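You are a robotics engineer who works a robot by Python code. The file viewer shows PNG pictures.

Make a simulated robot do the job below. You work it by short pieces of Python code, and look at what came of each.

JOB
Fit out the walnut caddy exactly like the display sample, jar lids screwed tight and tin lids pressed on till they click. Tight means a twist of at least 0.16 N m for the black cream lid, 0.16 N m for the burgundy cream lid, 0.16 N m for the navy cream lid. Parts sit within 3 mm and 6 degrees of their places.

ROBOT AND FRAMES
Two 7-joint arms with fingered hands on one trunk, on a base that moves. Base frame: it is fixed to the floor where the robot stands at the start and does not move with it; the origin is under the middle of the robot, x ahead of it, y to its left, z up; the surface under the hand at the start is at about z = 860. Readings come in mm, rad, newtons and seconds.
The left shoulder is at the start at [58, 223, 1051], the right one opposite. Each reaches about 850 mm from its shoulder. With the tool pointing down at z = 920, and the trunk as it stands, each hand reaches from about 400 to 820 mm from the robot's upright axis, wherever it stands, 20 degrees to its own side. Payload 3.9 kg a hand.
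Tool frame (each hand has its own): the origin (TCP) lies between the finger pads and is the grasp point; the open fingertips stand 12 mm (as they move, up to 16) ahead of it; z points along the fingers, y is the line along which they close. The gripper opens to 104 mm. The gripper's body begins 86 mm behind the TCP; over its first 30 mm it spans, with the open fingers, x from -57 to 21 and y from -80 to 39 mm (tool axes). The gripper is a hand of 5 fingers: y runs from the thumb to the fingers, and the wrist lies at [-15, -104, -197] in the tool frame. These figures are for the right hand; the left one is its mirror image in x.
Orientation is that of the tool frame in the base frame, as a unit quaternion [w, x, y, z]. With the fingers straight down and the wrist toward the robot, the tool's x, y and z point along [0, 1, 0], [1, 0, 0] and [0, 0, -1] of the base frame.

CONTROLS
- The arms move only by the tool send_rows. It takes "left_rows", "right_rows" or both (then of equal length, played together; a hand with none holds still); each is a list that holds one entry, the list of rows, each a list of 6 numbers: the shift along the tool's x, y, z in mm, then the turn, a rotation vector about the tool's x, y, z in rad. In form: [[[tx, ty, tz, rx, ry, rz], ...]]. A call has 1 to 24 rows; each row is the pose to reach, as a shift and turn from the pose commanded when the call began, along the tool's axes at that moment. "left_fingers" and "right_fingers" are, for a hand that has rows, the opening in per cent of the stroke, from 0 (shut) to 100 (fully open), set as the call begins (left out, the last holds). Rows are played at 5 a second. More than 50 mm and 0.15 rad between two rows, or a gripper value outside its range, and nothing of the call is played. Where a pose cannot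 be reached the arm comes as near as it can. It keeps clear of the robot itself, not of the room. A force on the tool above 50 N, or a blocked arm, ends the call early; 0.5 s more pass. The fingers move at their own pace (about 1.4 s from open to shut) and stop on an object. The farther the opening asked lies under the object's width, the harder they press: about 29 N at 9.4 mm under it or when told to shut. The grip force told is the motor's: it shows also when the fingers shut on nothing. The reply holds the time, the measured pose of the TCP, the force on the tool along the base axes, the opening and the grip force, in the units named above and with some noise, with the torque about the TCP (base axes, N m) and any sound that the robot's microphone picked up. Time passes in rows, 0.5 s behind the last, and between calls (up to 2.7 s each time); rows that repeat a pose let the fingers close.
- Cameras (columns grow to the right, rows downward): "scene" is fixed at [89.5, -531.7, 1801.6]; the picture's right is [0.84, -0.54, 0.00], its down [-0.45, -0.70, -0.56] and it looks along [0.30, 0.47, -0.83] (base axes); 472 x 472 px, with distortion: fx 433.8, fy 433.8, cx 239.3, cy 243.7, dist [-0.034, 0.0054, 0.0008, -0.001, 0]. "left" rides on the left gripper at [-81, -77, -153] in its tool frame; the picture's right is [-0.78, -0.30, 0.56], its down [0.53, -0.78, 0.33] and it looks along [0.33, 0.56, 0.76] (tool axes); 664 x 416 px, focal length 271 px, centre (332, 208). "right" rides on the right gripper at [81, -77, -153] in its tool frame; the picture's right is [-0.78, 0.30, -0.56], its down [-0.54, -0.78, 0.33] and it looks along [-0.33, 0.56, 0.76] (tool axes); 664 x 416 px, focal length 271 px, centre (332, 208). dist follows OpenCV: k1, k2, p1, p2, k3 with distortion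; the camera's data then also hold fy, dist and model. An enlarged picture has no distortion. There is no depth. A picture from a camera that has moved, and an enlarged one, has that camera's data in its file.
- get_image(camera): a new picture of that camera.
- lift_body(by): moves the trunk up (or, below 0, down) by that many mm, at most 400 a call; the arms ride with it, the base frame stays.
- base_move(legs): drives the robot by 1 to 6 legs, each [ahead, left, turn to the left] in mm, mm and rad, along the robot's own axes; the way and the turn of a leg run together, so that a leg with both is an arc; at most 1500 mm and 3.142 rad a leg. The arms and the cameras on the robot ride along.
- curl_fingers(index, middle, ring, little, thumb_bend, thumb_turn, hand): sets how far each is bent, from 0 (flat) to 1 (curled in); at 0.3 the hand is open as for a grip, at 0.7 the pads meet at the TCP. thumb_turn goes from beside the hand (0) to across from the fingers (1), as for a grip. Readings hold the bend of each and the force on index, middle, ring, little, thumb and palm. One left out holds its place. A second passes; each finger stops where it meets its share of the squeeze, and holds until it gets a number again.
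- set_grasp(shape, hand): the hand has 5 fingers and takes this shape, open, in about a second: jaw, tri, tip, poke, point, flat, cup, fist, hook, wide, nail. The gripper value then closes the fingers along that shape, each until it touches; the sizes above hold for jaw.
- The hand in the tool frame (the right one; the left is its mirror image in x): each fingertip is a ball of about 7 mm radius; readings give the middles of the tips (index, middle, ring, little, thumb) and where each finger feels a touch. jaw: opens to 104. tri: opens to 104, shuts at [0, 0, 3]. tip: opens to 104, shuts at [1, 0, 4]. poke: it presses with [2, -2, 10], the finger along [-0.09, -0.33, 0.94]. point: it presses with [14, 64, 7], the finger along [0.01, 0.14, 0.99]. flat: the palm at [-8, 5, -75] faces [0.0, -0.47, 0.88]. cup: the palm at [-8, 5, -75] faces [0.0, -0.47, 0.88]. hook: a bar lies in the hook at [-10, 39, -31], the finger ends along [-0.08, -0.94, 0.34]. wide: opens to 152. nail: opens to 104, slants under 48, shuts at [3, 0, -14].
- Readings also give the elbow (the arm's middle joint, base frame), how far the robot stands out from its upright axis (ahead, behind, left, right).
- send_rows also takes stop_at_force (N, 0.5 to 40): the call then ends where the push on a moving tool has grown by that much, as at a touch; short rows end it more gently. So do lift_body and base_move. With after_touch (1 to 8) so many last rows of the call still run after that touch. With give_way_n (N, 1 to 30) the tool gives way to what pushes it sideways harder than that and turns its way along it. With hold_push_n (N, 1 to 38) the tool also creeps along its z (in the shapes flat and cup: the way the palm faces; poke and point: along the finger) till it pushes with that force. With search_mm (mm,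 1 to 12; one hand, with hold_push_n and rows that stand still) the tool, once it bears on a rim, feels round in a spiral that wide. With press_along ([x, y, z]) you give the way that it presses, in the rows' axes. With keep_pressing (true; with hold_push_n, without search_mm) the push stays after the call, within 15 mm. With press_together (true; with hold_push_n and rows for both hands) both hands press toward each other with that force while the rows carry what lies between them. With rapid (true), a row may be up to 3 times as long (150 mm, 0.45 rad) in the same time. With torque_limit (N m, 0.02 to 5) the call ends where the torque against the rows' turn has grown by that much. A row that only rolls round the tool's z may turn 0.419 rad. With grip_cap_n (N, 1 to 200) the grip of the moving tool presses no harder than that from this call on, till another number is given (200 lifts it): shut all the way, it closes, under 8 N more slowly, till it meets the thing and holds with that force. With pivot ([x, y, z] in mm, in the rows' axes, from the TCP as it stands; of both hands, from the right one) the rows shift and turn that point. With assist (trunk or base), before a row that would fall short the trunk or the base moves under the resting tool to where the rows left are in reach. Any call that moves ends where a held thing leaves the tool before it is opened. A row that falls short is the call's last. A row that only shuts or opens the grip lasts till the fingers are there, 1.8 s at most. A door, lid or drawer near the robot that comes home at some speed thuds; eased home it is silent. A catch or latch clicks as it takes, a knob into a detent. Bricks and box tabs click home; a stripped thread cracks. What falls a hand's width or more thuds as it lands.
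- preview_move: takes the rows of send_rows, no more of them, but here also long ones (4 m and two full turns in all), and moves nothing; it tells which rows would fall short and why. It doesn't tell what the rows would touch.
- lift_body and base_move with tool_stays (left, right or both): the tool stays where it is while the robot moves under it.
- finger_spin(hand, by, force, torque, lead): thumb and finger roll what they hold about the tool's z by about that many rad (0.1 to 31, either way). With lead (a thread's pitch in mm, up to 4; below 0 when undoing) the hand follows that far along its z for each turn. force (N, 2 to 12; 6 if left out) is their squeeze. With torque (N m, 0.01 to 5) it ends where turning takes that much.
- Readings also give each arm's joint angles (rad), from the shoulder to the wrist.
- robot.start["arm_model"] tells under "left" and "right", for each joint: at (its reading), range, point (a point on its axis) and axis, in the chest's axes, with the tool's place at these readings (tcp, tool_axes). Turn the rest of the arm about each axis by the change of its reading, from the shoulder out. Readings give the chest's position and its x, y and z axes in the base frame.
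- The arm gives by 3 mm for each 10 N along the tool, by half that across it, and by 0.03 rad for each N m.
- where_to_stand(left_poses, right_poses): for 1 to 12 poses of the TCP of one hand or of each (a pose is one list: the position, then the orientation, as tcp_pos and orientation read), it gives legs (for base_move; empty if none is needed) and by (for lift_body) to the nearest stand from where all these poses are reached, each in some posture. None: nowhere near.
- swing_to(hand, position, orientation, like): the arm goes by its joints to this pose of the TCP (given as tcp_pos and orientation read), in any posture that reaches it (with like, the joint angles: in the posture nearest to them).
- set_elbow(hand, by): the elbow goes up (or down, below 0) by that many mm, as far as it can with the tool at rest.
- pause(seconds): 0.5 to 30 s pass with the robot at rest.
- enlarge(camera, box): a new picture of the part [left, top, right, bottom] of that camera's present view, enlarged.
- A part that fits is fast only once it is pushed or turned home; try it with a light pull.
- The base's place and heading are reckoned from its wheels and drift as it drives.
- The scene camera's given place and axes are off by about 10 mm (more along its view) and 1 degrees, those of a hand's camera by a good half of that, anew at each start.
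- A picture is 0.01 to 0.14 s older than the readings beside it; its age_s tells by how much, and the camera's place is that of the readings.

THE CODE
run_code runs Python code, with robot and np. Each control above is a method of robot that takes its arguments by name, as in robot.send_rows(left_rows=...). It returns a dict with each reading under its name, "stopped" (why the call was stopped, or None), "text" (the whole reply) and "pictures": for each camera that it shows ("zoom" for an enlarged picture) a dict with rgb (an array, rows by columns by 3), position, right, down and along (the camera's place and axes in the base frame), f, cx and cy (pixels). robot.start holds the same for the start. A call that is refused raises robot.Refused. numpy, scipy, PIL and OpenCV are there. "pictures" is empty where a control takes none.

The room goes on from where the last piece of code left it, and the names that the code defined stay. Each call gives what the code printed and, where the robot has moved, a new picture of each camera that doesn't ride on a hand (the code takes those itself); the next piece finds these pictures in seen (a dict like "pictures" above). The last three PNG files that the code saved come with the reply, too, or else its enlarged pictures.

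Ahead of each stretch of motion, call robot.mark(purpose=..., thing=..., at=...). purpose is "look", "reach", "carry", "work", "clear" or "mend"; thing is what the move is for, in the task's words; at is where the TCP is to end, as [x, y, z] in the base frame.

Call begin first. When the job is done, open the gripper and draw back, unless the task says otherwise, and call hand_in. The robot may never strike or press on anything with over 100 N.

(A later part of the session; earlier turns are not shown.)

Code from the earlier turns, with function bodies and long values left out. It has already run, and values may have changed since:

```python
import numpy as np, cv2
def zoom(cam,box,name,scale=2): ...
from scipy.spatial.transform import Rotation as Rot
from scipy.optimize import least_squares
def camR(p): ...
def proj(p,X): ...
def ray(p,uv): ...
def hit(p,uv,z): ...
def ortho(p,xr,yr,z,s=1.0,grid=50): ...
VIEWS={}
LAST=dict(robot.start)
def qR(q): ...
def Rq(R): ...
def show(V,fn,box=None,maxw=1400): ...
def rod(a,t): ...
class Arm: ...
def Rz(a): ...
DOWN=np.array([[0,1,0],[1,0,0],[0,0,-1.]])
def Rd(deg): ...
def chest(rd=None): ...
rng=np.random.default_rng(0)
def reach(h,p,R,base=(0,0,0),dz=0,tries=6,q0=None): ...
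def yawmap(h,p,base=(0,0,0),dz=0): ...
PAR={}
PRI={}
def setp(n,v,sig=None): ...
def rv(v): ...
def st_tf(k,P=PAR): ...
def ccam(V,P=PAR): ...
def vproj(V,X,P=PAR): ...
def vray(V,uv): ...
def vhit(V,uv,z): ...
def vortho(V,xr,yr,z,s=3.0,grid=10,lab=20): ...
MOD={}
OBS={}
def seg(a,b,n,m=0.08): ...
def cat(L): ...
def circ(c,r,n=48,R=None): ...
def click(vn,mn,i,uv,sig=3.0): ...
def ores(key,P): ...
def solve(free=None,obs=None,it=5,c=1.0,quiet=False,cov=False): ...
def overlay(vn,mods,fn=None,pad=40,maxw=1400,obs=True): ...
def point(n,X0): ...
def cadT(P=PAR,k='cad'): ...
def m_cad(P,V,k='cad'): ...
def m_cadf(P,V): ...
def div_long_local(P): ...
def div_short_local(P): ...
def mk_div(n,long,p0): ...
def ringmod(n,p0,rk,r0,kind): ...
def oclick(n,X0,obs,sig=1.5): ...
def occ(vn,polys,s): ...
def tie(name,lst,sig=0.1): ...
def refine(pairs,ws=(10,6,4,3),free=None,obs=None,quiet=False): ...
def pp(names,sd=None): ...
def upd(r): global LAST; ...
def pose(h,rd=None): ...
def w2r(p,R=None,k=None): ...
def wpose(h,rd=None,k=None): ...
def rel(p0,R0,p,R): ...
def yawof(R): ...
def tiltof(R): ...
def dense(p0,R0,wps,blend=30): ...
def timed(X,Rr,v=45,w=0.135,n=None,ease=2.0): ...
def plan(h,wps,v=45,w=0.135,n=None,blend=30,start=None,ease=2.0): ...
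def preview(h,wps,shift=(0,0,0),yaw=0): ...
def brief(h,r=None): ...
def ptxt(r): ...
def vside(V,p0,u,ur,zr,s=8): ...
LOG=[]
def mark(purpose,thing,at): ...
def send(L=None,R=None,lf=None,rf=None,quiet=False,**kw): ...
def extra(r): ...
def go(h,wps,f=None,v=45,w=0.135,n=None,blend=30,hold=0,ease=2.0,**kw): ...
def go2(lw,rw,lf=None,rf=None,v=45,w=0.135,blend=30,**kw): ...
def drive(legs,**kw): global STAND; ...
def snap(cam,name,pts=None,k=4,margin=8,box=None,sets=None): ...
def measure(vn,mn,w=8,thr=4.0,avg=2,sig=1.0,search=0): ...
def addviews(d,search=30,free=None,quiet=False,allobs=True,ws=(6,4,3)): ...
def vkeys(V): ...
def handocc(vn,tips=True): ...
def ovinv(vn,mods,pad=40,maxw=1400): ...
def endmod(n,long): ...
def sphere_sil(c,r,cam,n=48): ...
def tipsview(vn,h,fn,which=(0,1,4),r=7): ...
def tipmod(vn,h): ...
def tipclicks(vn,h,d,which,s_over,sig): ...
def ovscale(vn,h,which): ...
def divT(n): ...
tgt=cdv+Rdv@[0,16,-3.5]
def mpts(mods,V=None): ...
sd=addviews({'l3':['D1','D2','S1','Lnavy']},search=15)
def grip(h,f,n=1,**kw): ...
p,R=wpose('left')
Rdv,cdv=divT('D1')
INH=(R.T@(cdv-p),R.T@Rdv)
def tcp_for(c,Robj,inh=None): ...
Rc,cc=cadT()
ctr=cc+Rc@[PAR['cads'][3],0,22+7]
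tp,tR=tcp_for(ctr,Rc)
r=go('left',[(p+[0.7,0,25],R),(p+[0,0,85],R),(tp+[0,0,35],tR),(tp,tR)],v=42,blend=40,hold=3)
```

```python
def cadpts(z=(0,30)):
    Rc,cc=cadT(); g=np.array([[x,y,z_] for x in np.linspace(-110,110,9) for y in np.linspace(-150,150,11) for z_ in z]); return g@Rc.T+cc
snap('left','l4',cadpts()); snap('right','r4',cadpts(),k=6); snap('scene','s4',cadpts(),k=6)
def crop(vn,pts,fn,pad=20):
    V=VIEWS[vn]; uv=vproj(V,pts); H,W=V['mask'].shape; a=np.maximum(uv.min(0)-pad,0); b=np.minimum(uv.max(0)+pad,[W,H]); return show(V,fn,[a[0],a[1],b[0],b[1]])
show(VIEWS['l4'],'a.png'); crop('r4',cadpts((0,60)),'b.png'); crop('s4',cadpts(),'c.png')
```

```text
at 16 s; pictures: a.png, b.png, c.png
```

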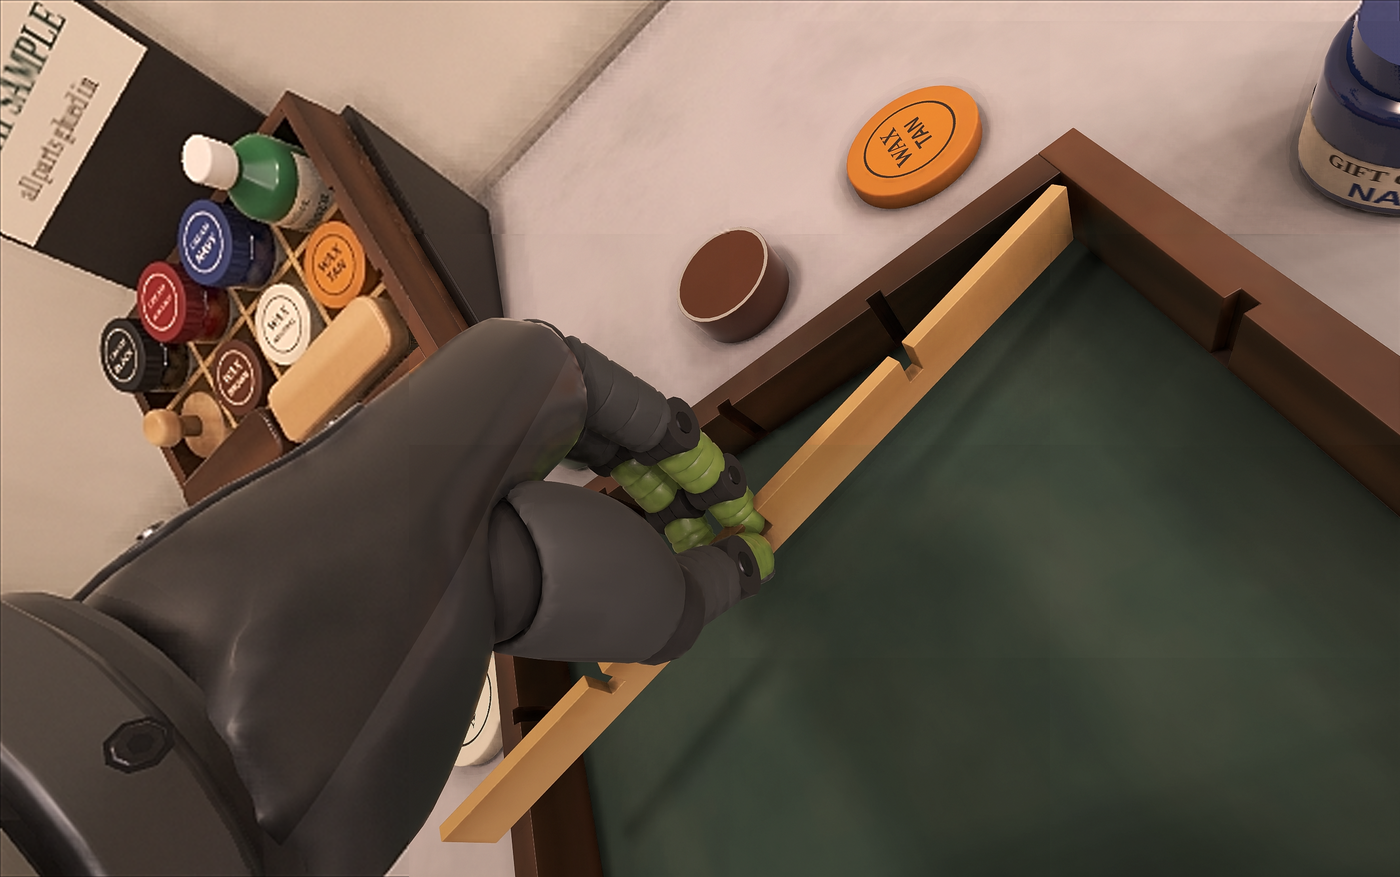

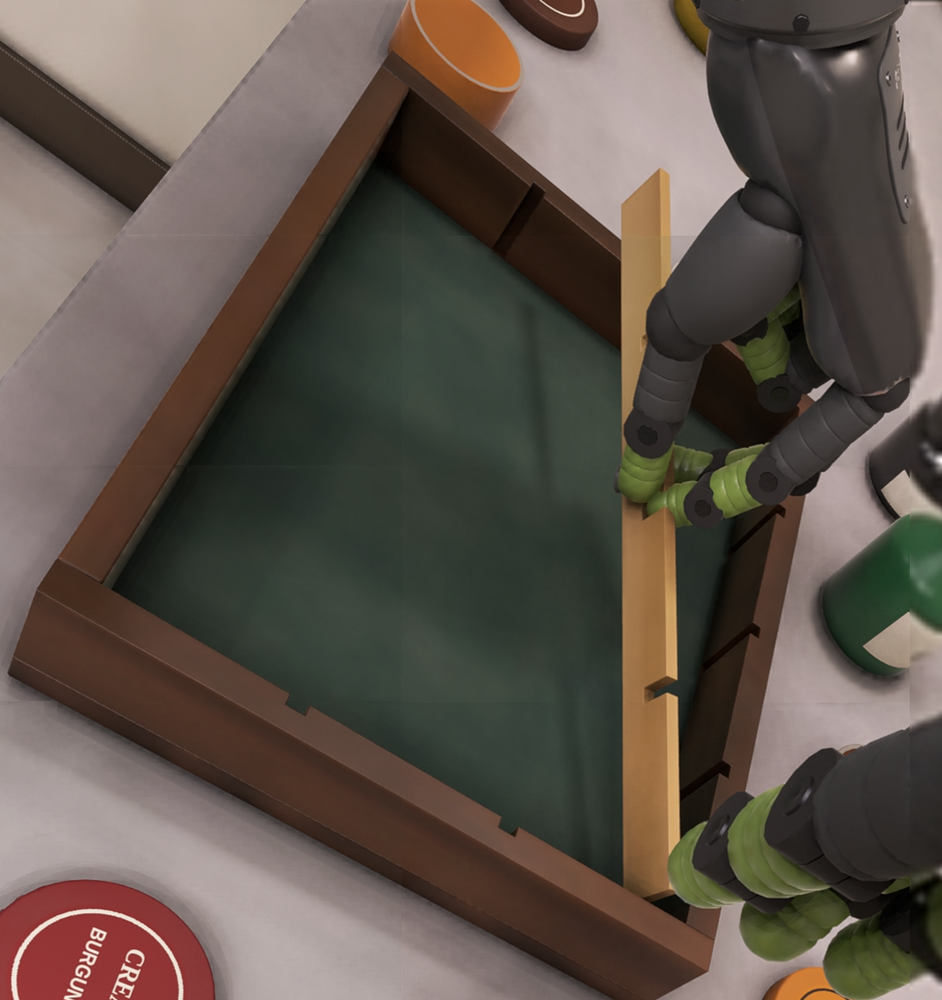

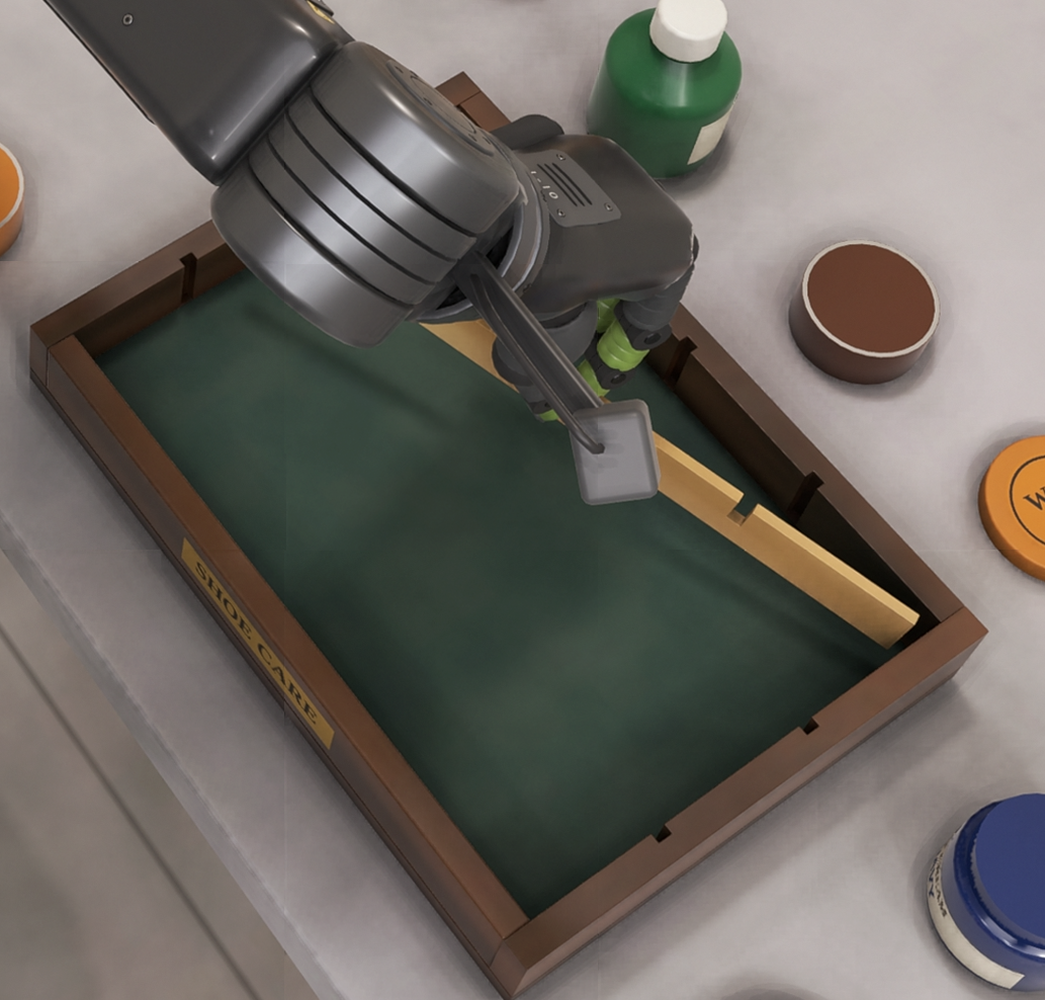

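```python
def crop(vn,pts,fn,pad=20):
    V=VIEWS[vn]; uv=vproj(V,pts); H,W=V['mask'].shape; a=np.maximum(uv.min(0)-pad,0).astype(int); b=np.minimum(uv.max(0)+pad,[W,H]).astype(int); s=show(V,fn,[a[0],a[1],b[0],b[1]])
    return lambda u,v:a+np.array([u,v])/s
def prism_edges(prof,T_,cam):
    """prof: closed CCW polygon in (y,z); extruded along x. Returns samples and visibility"""
    L=[];vis=[]; n=len(prof); nr=[]
    for i in range(n):
        a,b=np.array(prof[i],float),np.array(prof[(i+1)%n],float); d=b-a; nr.append(np.array([0,d[1],-d[0]])/np.linalg.norm(d))
    for i in range(n):
        a,b=np.array(prof[i],float),np.array(prof[(i+1)%n],float); ln=np.linalg.norm(b-a); k=int(max(3,round(ln/8))) if ln>14 else 3
        for s in(-1,1):
            X,T=seg([s*T_/2,*a],[s*T_/2,*b],k,min(0.35,3/ln)); L.append((X,T))
            vis.append((s*(cam[0]-s*T_/2)>0)|(((cam-X)@nr[i]>0)&(ln>14)))
        X,T=seg([-T_/2,*a],[T_/2,*a],3,.35); L.append((X,T)); cvx=np.cross(nr[i-1],nr[i])[0]>0
        vis.append((((cam-X)@nr[i]>0)|((cam-X)@nr[i-1]>0))&cvx)
    X,T=cat(L); return X,T,np.concatenate(vis)
def prof_long():
    Ln,T_,b,w,H=PAR['dls']; H=22.; p=[(-Ln/2,-H),(Ln/2,-H),(Ln/2,0)]
    for c in(b,0,-b): p+=[(c+w/2,0),(c+w/2,-11.6),(c-w/2,-11.6),(c-w/2,0)]
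    return p+[(-Ln/2,0)]
def rigid(P,n):
    p=P[n]; return Rz(p[3]/1000)@rv([p[4]/1000,p[5]/1000,0]),p[:3].copy()
def setrigid(n,R,c,sig=None):
    f=lambda x:Rot.from_matrix((Rz(x[0])@rv([x[1],x[2],0])).T@R).as_rotvec()
    x=least_squares(f,[np.arctan2(R[1,0],R[0,0]),0,0]).x; setp(n,np.r_[c,x*1000],sig)
def mk_prism(n,prof,R,c):
    setrigid(n,R,c); cache={}
    def fn(P,V):
        key=V['name'] if V else None
        if key not in cache:
            R_,c_=rigid(PAR,n); cam=R_.T@(ccam(V)[0]-c_) if V else np.array([1e3,0,1e3]); X,T,vis=prism_edges(prof,PAR['dls'][1],cam); cache[key]=(X[vis],T[vis]) if V else (X,T)
        X,T=cache[key]; R_,c_=rigid(P,n); return X@R_.T+c_,T@R_.T
    MOD[n]=([n],fn,'edge'); return cache
def tri_pts(obs):
    A=np.zeros((3,3));b=np.zeros(3)
    for vn,uv in obs:
        p,d=vray(VIEWS[vn],np.array(uv,float)); M=np.eye(3)-np.outer(d,d); A+=M; b+=M@p
    return np.linalg.solve(A,b)
ir=crop('r4',cadpts((0,60)),'b.png'); isn=crop('s4',cadpts(),'c.png')
handocc('l4');handocc('r4')
sd=addviews({'l4':['cad','Ltan','Tbrown'],'r4':['cad','Lburg'],'s4':['cad']},search=20); pp(['v_l4','v_r4','c_left','c_right','cad'],sd)
eR=tri_pts([('l4',np.array([1058,186])*1.897),('s4',isn(917,620))]); eL=tri_pts([('l4',np.array([443,836])*1.897),('r4',ir(664,171))])
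print(eR,eL,np.linalg.norm(eR-eL))
y=(eL-eR)/np.linalg.norm(eL-eR); x=np.cross(y,[0,0,1]); x/=np.linalg.norm(x)
best=None
for roll in np.arange(-0.4,0.41,0.05):
    mk_prism('H4',prof_long(),np.stack([x,y,np.cross(x,y)],1)@rv([0,roll,0]),(eR+eL)/2)
    nn=sum(measure(v,'H4',w=3) for v in('l4','r4','s4'))
    if best is None or nn>best[0]: best=(nn,roll)
print(best); mk_prism('H4',prof_long(),np.stack([x,y,np.cross(x,y)],1)@rv([0,best[1],0]),(eR+eL)/2)
sd=refine([(v,'H4') for v in('l4','r4','s4')],(8,6,4,3),free=['H4'],obs=[(v,'H4') for v in('l4','r4','s4')]); pp(['H4'],sd)
overlay('l4',['H4'],'a.png');overlay('r4',['H4'],'b.png');overlay('s4',['H4'],'c.png')
```

```text
l4/cad n91 m0.17; l4/Ltan n60 m0.05; l4/Tbrown n58 m0.66; r4/cad n177 m0.20; r4/Lburg n40 m0.32; s4/cad n193 m0.15
v_l4 [ 0.    0.23 -0.23  0.71  0.11 -2.95] +-[0.34 0.33 0.26 0.68 0.67 0.58]
v_r4 [-0.48 -0.77 -0.1  -0.21  0.43 -0.61] +-[0.37 0.33 0.31 0.63 0.67 0.57]
c_left [-4.86 -1.54  4.93 -0.3  -7.19  5.9  -1.18] +-[0.4  0.43 0.82 0.71 0.72 0.7  0.69]
c_right [-2.12  2.08  4.51 -4.46 -7.61  1.45 -0.35] +-[0.57 0.4  0.75 0.69 0.62 0.71 0.65]
cad [ 479.23 -260.5    14.49  905.36] +-[0.57 0.51 1.02 0.78]
[ 569.215 -389.478  909.414] [ 469.267 -134.995  948.666] 276.2096078151706
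(255, np.float64(0.09999999999999987))
l4/H4 n92 m0.18; r4/H4 n92 m1.54; s4/H4 n102 m1.26
H4 [ 519.09 -260.98  929.46  378.5   134.47  106.23] +-[0.05 0.05 0.06 0.49 0.64 2.44]
at 16 s; pictures: a.png, b.png, c.png
```

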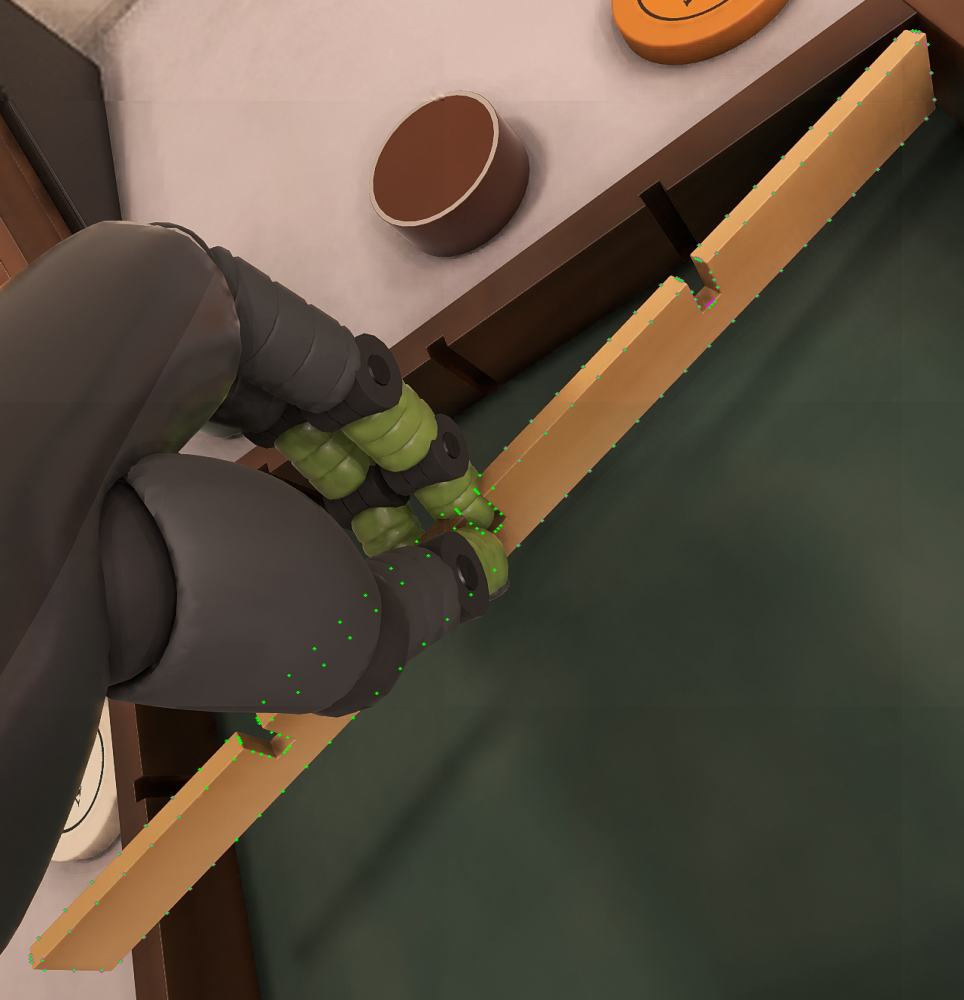

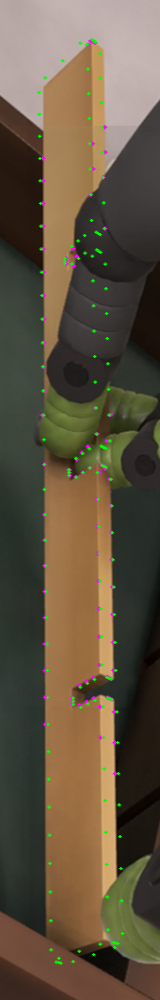

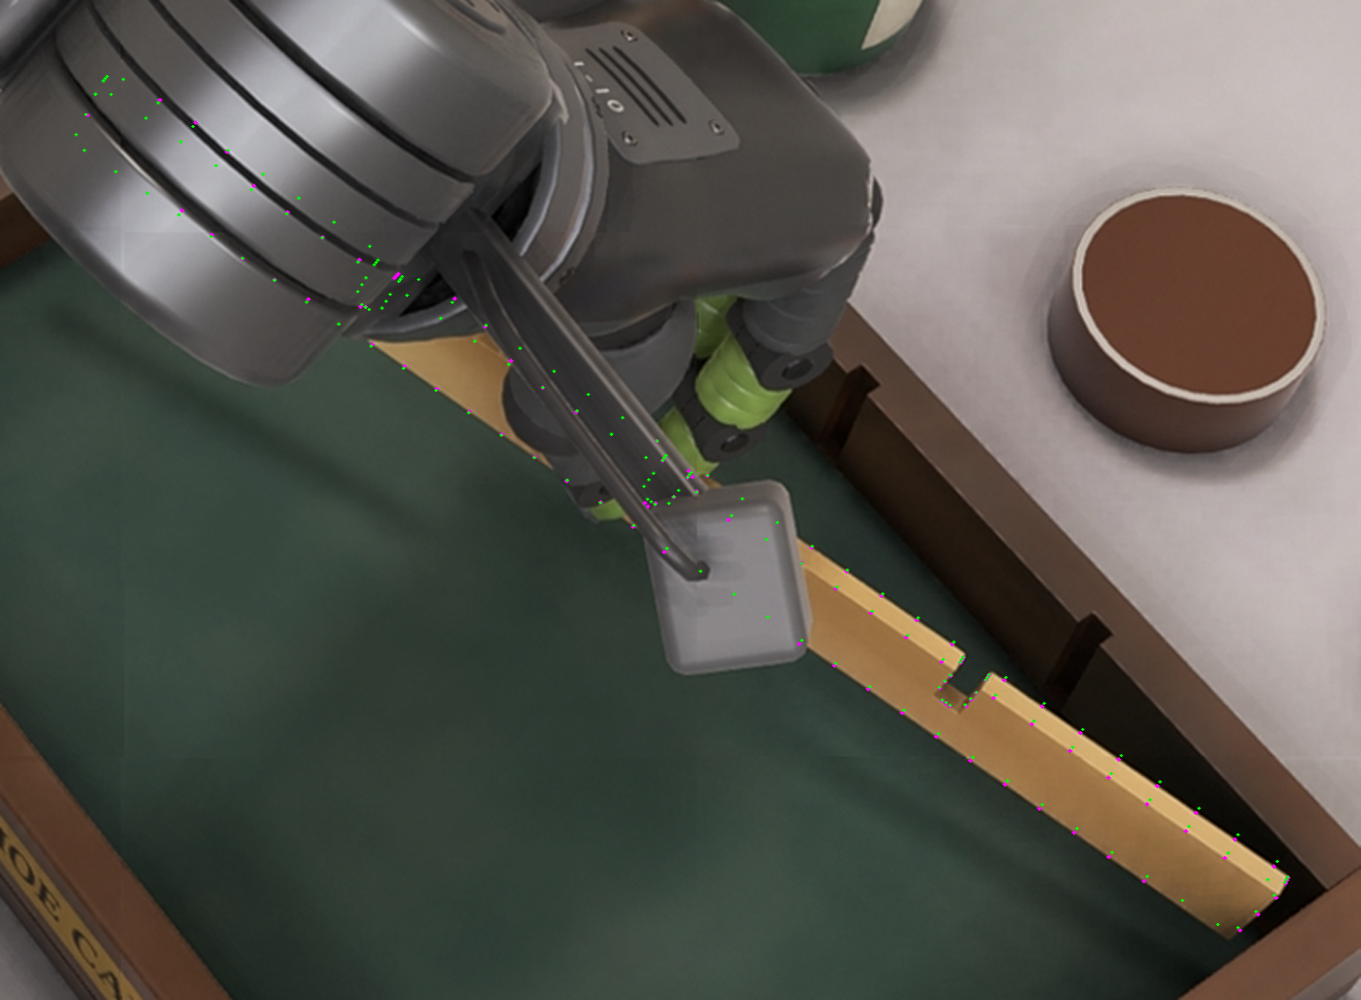

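```python
COL={}
def iswood(c): return (c[:,0]>105)&(c[:,0]>c[:,1]*1.08)&(c[:,0]>c[:,2]*1.4)&(c[:,1]>c[:,2]*1.12)&(c[:,1]>72)
_measure=measure
def measure(vn,mn,**kw):
    n=_measure(vn,mn,**kw)
    if n and mn in COL:
        o=OBS[(vn,mn)]; V=VIEWS[vn]; g=np.zeros(len(o['idx']),bool)
        for s in(-2.5,2.5):
            q=np.round(o['uv']+s*o['n']).astype(int); g|=COL[mn](V['rgb'][q[:,1],q[:,0]].astype(float))
        if g.sum()<3: OBS.pop((vn,mn)); return 0
        for k in('idx','uv','n'): o[k]=o[k][g]
        return int(g.sum())
    return n
def fitobj(n,vs,ws=((8,8),(6,4),(4,2),(3,1)),search=0,quiet=False):
    pr=[(v,n) for v in vs]
    for i,(w,c) in enumerate(ws):
        for v in vs: measure(v,n,w=w,search=search if i==0 else 0)
        sd=solve(free=[n],obs=pr,it=5,c=c,quiet=quiet or i<len(ws)-1)
    return sd
COL['H4']=iswood
sd=fitobj('H4',['l4','r4','s4'],search=10); pp(['H4'],sd)
overlay('r4',['H4'],'b.png');overlay('s4',['H4'],'c.png')
Ro,co=rigid(PAR,'H4'); p,R=wpose('left'); INH=(R.T@(co-p),R.T@Ro); print(INH)
print('tips in divider frame',((np.array(LAST['left_fingertips'])@R.T+p-co)@Ro).round(1))
```

```text
l4/H4 n90 m0.23; r4/H4 n83 m1.55; s4/H4 n63 m1.38
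H4 [ 519.08 -260.98  929.46  378.39  134.56  105.87] +-[0.04 0.05 0.06 0.49 0.64 2.5 ]
(array([-13.469,   5.844,  -2.215]), array([[ 0.361,  0.928, -0.089],
       [ 0.926, -0.345,  0.15 ],
       [ 0.109, -0.137, -0.985]]))
tips in divider frame [[ 0.5  2.4 -5.2]
 [ 6.7 19.8 -5.9]
 [-1.9 47.8 57.9]
 [-0.4 60.3 60.3]
 [-8.5  9.9 -7.7]]
at 16 s; pictures: b.png, c.png
```

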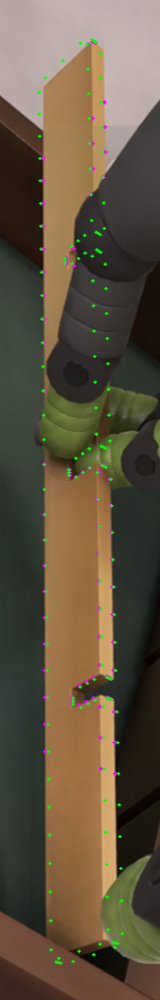

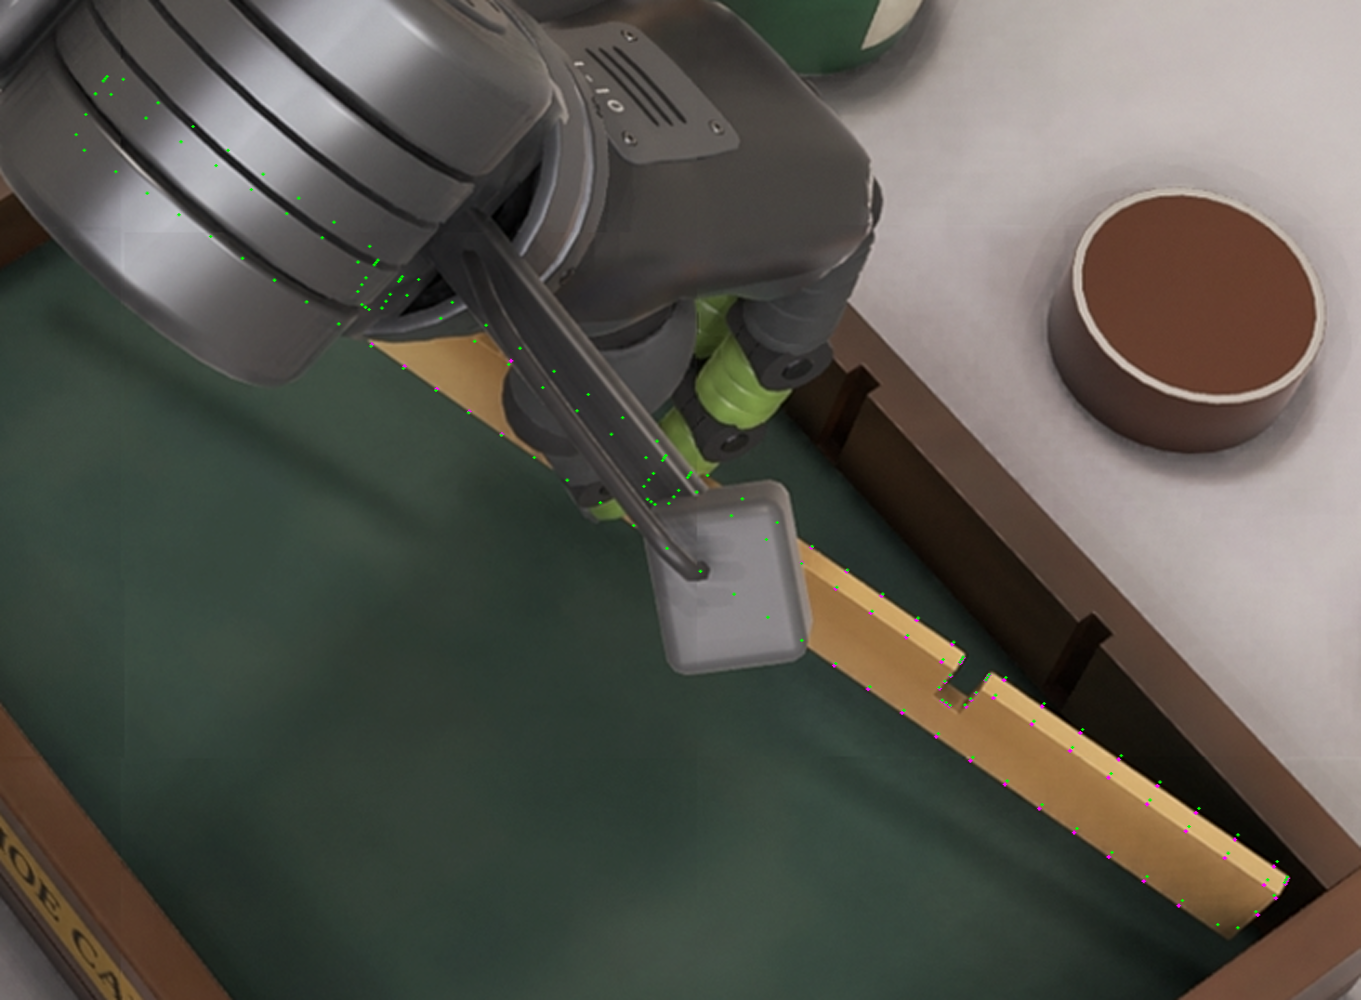

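```python
p0=PAR['H4'].copy()
for vs in(['r4','s4'],['l4','s4'],['l4','r4'],['l4']):
    PAR['H4'][:]=p0
    sd=fitobj('H4',vs,ws=((8,8),(8,4),(6,4),(6,2),(4,2),(3,1))); pp(['H4'],sd)
PAR['H4'][:]=p0; fitobj('H4',['r4','s4'],ws=((8,8),(8,4),(6,4),(6,2),(4,2),(3,1)))
overlay('l4',['cad','H4'],'a.png'); overlay('r4',['cad','H4'],'b.png')
```

```text
r4/H4 n103 m0.19; s4/H4 n62 m0.20
H4 [ 519.05 -261.05  929.52  365.    131.09  110.89] +-[0.07 0.11 0.11 0.77 0.97 3.74]
l4/H4 n90 m0.10; s4/H4 n59 m1.35
H4 [ 519.16 -261.04  929.39  379.42  135.55  107.09] +-[0.06 0.05 0.08 0.59 0.83 2.56]
l4/H4 n90 m0.14; r4/H4 n79 m1.56
H4 [ 519.09 -260.94  929.46  378.52  134.33  106.61] +-[0.04 0.05 0.06 0.49 0.65 2.49]
l4/H4 n90 m0.10
H4 [ 519.15 -261.    929.41  379.4   135.24  107.59] +-[0.07 0.06 0.08 0.65 0.92 2.6 ]
r4/H4 n103 m0.19; s4/H4 n62 m0.20
at 16 s; pictures: a.png, b.png
```

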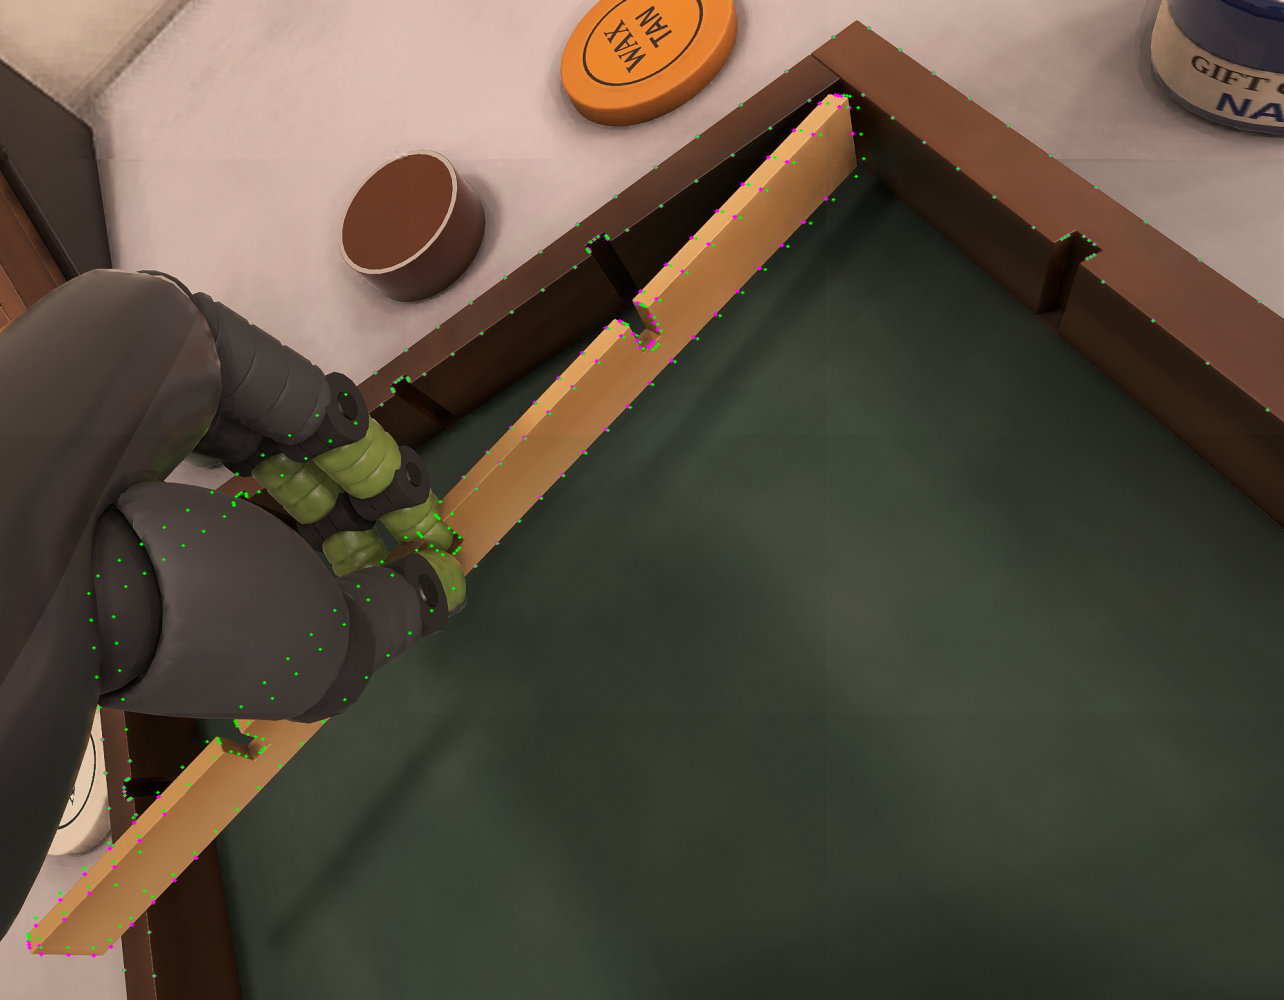

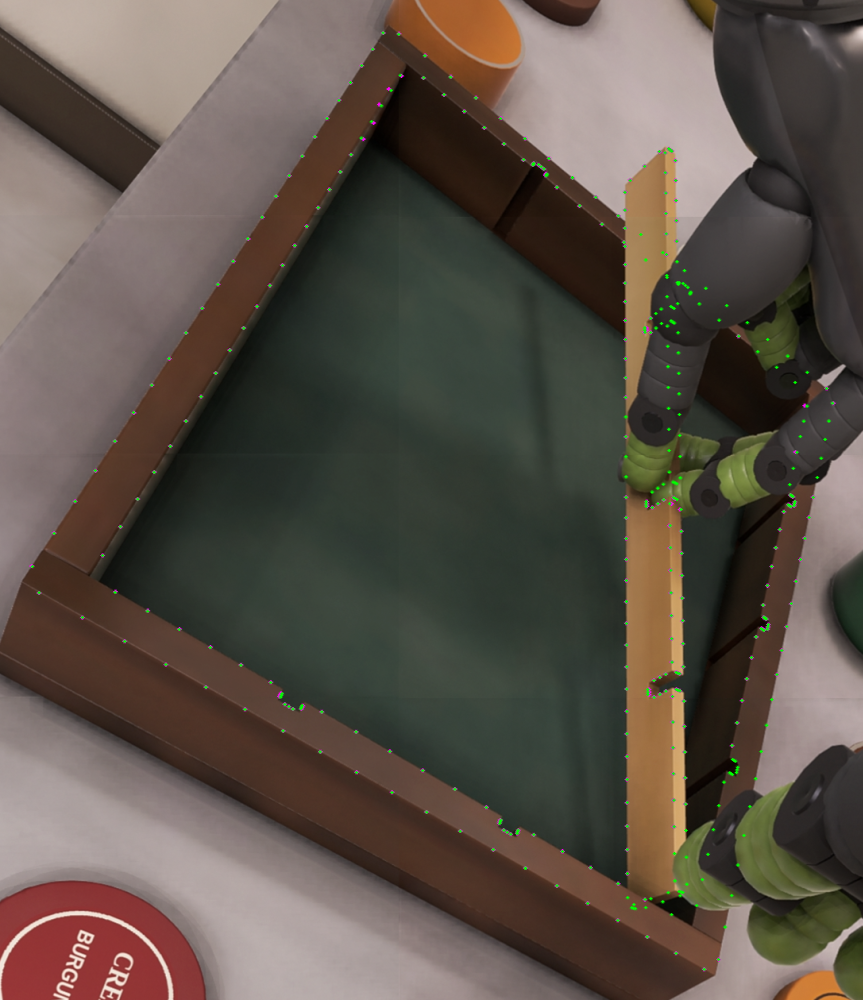

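```python
p,R=wpose('left')
mark('mend','long divider',p+[0,0,30])
r=go('left',[(p+[0,0,30],R)],v=20,hold=3,grip_cap_n=13)
print(r['left_fingertips'])
def held(tag,prof,h='left',vs=('left','right','scene'),search=25,ref=('cad',),quiet=True):
    """picture the held divider and the caddy; returns per-view poses"""
    p,R=wpose(h); c=p+R@INH[0]; Ro=R@INH[1]; n='H'+tag; mk_prism(n,prof,Ro,c); COL[n]=iswood; names=[]
    X=np.r_[MOD[n][1](PAR,None)[0],mpts(list(ref))]
    for cam in vs:
        vn=cam[0]+tag; snap(cam,vn,X,k=4 if cam=='left' else 6); names.append(vn)
        if cam!='scene': handocc(vn)
    addviews({vn:list(ref) for vn in names},search=15,free=['v_'+vn for vn in names]+list(ref),quiet=quiet)
    return n,names
n,names=held('5',prof_long())
overlay('l5',['H5'],'a.png',pad=150); overlay('r5',['H5'],'b.png',pad=150)
```

```text
| left_mean force: [0.06, 0.01, -0.1]
  | left_touch: [[-9.3, 5.7, 2.8], [8.1, 2.4, 3.0], -, -, [0.1, -1.8, 3.0]]
  | right_mean force: [-0.01, -0.04, 0.21]
  | left joints allow a turn about the tool's z of: [2.793, -1.396]
left t=18.2 p=[ 512.75 -245.4   957.9 ] yaw=1.08 tilt=[-2.8 -5.7] F=[0.0, 0.0, 0.1] M=[-0.02, 0.03, 0.01] w=0.2 gf=13.0 ff=[20.3, 7.2, 0.1, 0.0, 12.2, 0.0] q=[1.86, 0.12, -1.38, 1.69, 1.05, -1.74, 1.48]
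   rows 7 err [-0.3  2.2  0.7] [-1.4 -1.4  4.3]
[[-7.0, 4.8, 2.9], [9.3, 5.6, 3.8], [25.1, -3.7, -66.0], [37.0, -6.3, -69.9], [-1.5, -7.2, 3.2]]
at 18 s; pictures: scene, a.png, b.png
```

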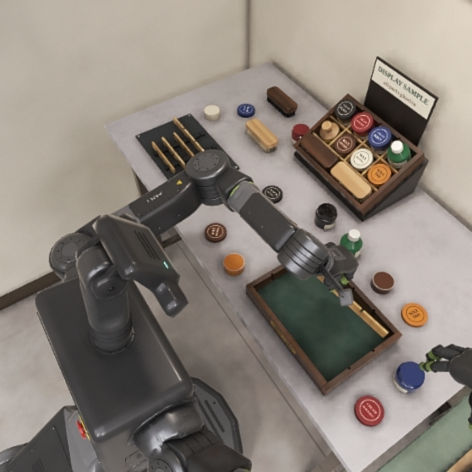

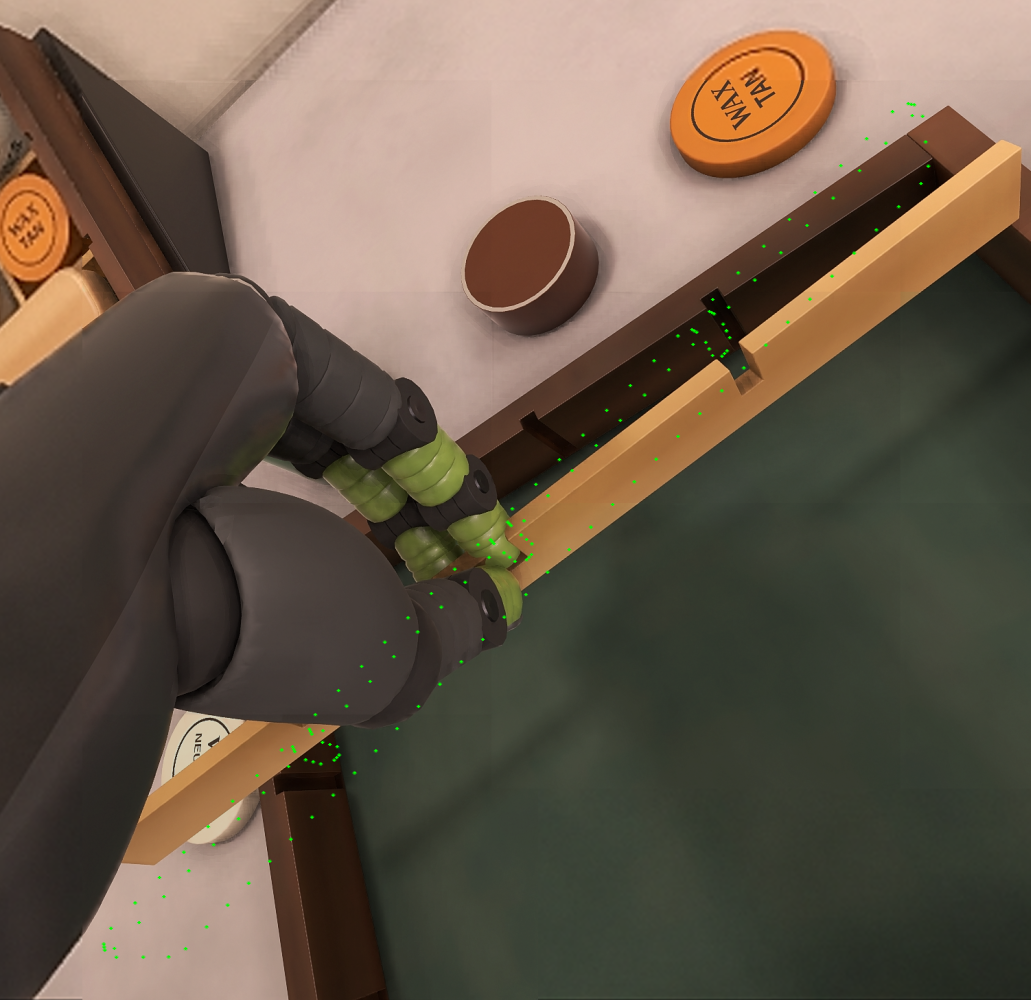

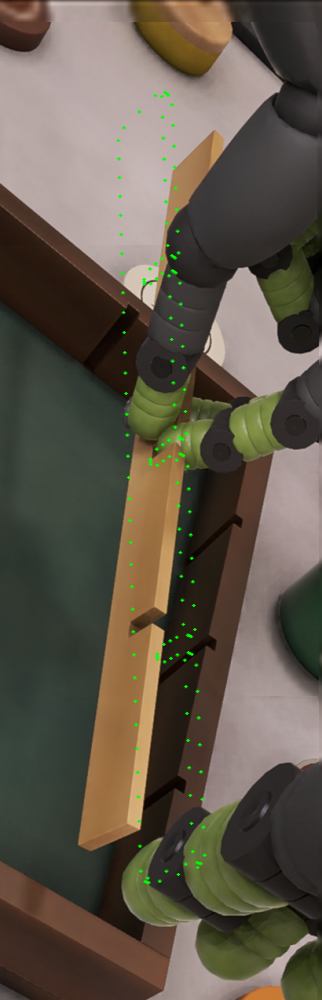

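```python
def edgedt(vn,colfn):
    V=VIEWS[vn]; key='dt_'+(colfn.__name__ if colfn else '')
    if key not in V:
        im=cv2.resize(V['rgb'],None,fx=.5,fy=.5,interpolation=cv2.INTER_AREA); e=cv2.Canny(cv2.GaussianBlur(im,(0,0),0.8),30,70)>0
        if colfn: e&=cv2.dilate(colfn(im.reshape(-1,3).astype(float)).reshape(im.shape[:2]).astype(np.uint8),np.ones((5,5),np.uint8))>0
        V[key]=cv2.distanceTransform((~e).astype(np.uint8),cv2.DIST_L2,3).astype(np.float16)
    return V[key]
def coarse(n,vs,sig=(3,3,3,100,60,60),N=400,gens=25):
    data=[]
    R0,c0=rigid(PAR,n)
    for vn in vs:
        V=VIEWS[vn]; X=(MOD[n][1](PAR,V)[0]-c0)@R0; data.append((V,X,edgedt(vn,COL.get(n)),ccam(V)))
    def cost(Ps,tr):
        Rm=(Rot.from_euler('z',Ps[:,3:4]/1000)*Rot.from_rotvec(np.c_[Ps[:,4:6]/1000,np.zeros(len(Ps))])).as_matrix(); tot=0
        for V,X,dt,(p,R,f) in data:
            Y=(np.einsum('nij,mj->nmi',Rm,X)+Ps[:,None,:3]-p)@R
            u=np.clip((f*Y[...,0]/Y[...,2]+V['cx'])/2,0,dt.shape[1]-1).round().astype(int); v=np.clip((f*Y[...,1]/Y[...,2]+V['cy'])/2,0,dt.shape[0]-1).round().astype(int)
            tot=tot+np.minimum(dt[v,u].astype(np.float32),tr).mean(1)
        return tot
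    m=PAR[n].copy(); C=np.diag(np.array(sig,float)**2)
    for g in range(gens):
        Ps=rng.multivariate_normal(m,C,N*(4 if g==0 else 1)); Ps[0]=m; cs=cost(Ps,max(3,25*0.85**g)); E=Ps[np.argsort(cs)[:N//10]]
        C=0.4*C+0.6*((E-m).T@(E-m)/len(E)); m=E.mean(0)
    PAR[n][:]=m; PRI[n][0][:]=m
def perview(n,names):
    p0=PAR[n].copy(); out={}
    for v in names:
        PAR[n][:]=p0; sd=fitobj(n,[v],ws=((6,4),(4,2),(3,1)),quiet=True); out[v]=PAR[n].copy()
        if (v,n) in OBS: print(v,len(OBS[(v,n)]['idx']),'m%.2f'%np.median(np.abs(ores((v,n),PAR))),PAR[n].round(2),'+-',sd[n].round(2))
    PAR[n][:]=p0; return out
coarse('H5',names); sd=fitobj('H5',names); pp(['H5'],sd); o=perview('H5',names)
overlay('l5',['H5'],'a.png',pad=100)
Ro,co=rigid(PAR,'H5'); p,R=wpose('left'); INH=(R.T@(co-p),R.T@Ro); print(INH)
print('tips in divider frame',((np.array(LAST['left_fingertips'])@R.T+p-co)@Ro).round(1)); pp(['v_l5','v_r5','cad'])
```

```text
l5/H5 n79 m0.23; r5/H5 n105 m0.30; s5/H5 n63 m0.10
H5 [ 517.65 -256.34  960.88  192.95  110.81   87.4 ] +-[0.04 0.04 0.06 0.39 0.6  2.01]
l5 79 m0.16 [ 517.74 -256.39  960.64  193.26  111.31   87.78] +- [0.1  0.05 0.19 0.65 1.21 2.64]
r5 105 m0.14 [ 517.92 -255.78  960.49  194.06  112.11   90.77] +- [0.19 0.52 0.4  1.21 1.68 3.92]
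s5 63 m0.12 [ 517.07 -256.51  962.11  191.92  109.46   86.73] +- [ 1.73  0.76  3.29 11.13 18.83  7.56]
(array([-11.036,   4.715,  -2.919]), array([[ 0.178,  0.979, -0.097],
       [ 0.98 , -0.167,  0.111],
       [ 0.092, -0.114, -0.989]]))
tips in divider frame [[ 1.3  3.3 -6.1]
 [ 5.1 19.  -8.5]
 [-7.6 44.  58. ]
 [-8.4 56.5 60.4]
 [-9.4 10.6 -8.3]]
v_l5 [ 0.51 -0.27 -0.32 -0.26  0.32  0.39] 
v_r5 [-0.41 -1.04 -0.23  0.04  0.31 -0.39] 
cad [ 479.23 -260.5    14.5   905.37]
at 18 s; pictures: a.png
```

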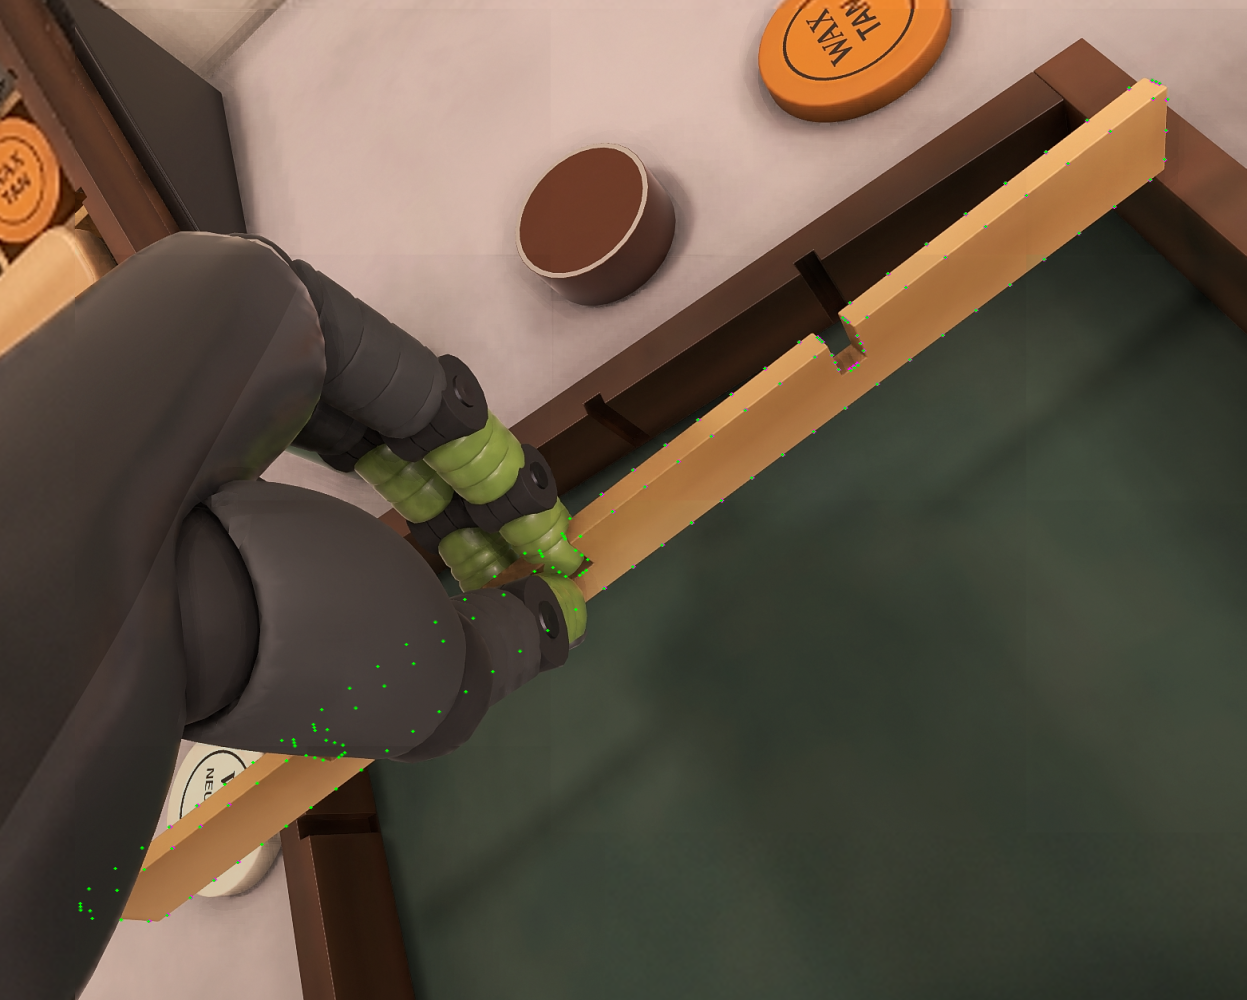

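```python
def slotpose(a,h):
    Rc,cc=cadT(); return cc+Rc@[PAR['cads'][a],0,22+h],Rc
def report(n,a):
    Ro,co=rigid(PAR,n); Rc,cc=cadT(); L=PAR['dls'][0]
    E=((np.array([[0,-L/2,-22],[0,L/2,-22]])@Ro.T+co-cc)@Rc)-[PAR['cads'][a],0,0]; E[:,1]-=[-L/2,L/2]
    print('right end',E[0].round(2),'left end',E[1].round(2),'rot',(Rot.from_matrix(Rc.T@Ro).as_rotvec()*1000).round(1))
    p,R=wpose('left'); global INH; new=(R.T@(co-p),R.T@Ro); print('in-hand change',(new[0]-INH[0]).round(2),(Rot.from_matrix(new[1]@INH[1].T).as_rotvec()*1000).round(1)); INH=new
tp,tR=tcp_for(*slotpose(3,5)); mark('carry','long divider',tp-[0,0,37])
r=go('left',[(tp,tR)],v=15,w=0.06,hold=3)
n,names=held('6',prof_long()); coarse(n,names,sig=(1,1,1,20,20,20)); fitobj(n,names); perview(n,names); report(n,3)
```

```text
| left_mean force: [0.11, 0.27, 0.2]
  | left_touch: [[-8.9, 2.8, 2.0], [7.9, 2.3, 4.0], -, -, [2.1, -1.7, 3.3]]
  | right_mean force: [0.0, 0.09, 0.02]
  | left joints allow a turn about the tool's z of: [3.84, -2.094]
left t=20.2 p=[ 507.85 -248.1   927.8 ] yaw=-9.03 tilt=[-112.5  -93.3] F=[-0.5, -0.4, -0.3] M=[0.02, 0.01, -0.02] w=0.1 gf=12.6 ff=[14.6, 7.3, 0.0, 0.0, 10.7, 0.1] q=[1.78, 0.24, -1.42, 1.88, 0.91, -1.54, 1.48]
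   rows 9 err [ 1.61  0.75 -0.09] [ 0.9  0.7 -3.3]
l6/H6 n72 m0.41; r6/H6 n127 m0.44; s6/H6 n83 m0.26
l6 73 m0.15 [ 508.56 -257.41  930.48 -165.46  -36.17   15.17] +- [0.45 0.14 0.78 2.89 5.1  2.9 ]
r6 127 m0.16 [ 508.37 -256.05  930.53 -160.95  -27.16   27.88] +- [0.26 0.94 0.74 0.53 2.68 2.86]
s6 85 m0.10 [ 509.35 -257.09  928.51 -166.22  -42.45   15.54] +- [0.85 0.51 1.79 4.26 9.6  5.56]
right end [-25.5    4.44   8.23] left end [23.03  0.04  0.04] rot [ -27.9   20.3 -175.9]
in-hand change [ 1.7  -2.72  0.31] [ 30.6 -50.4 165.9]
at 20 s; pictures: scene, 341_zoom.png, 342_zoom.png, 343_zoom.png
```

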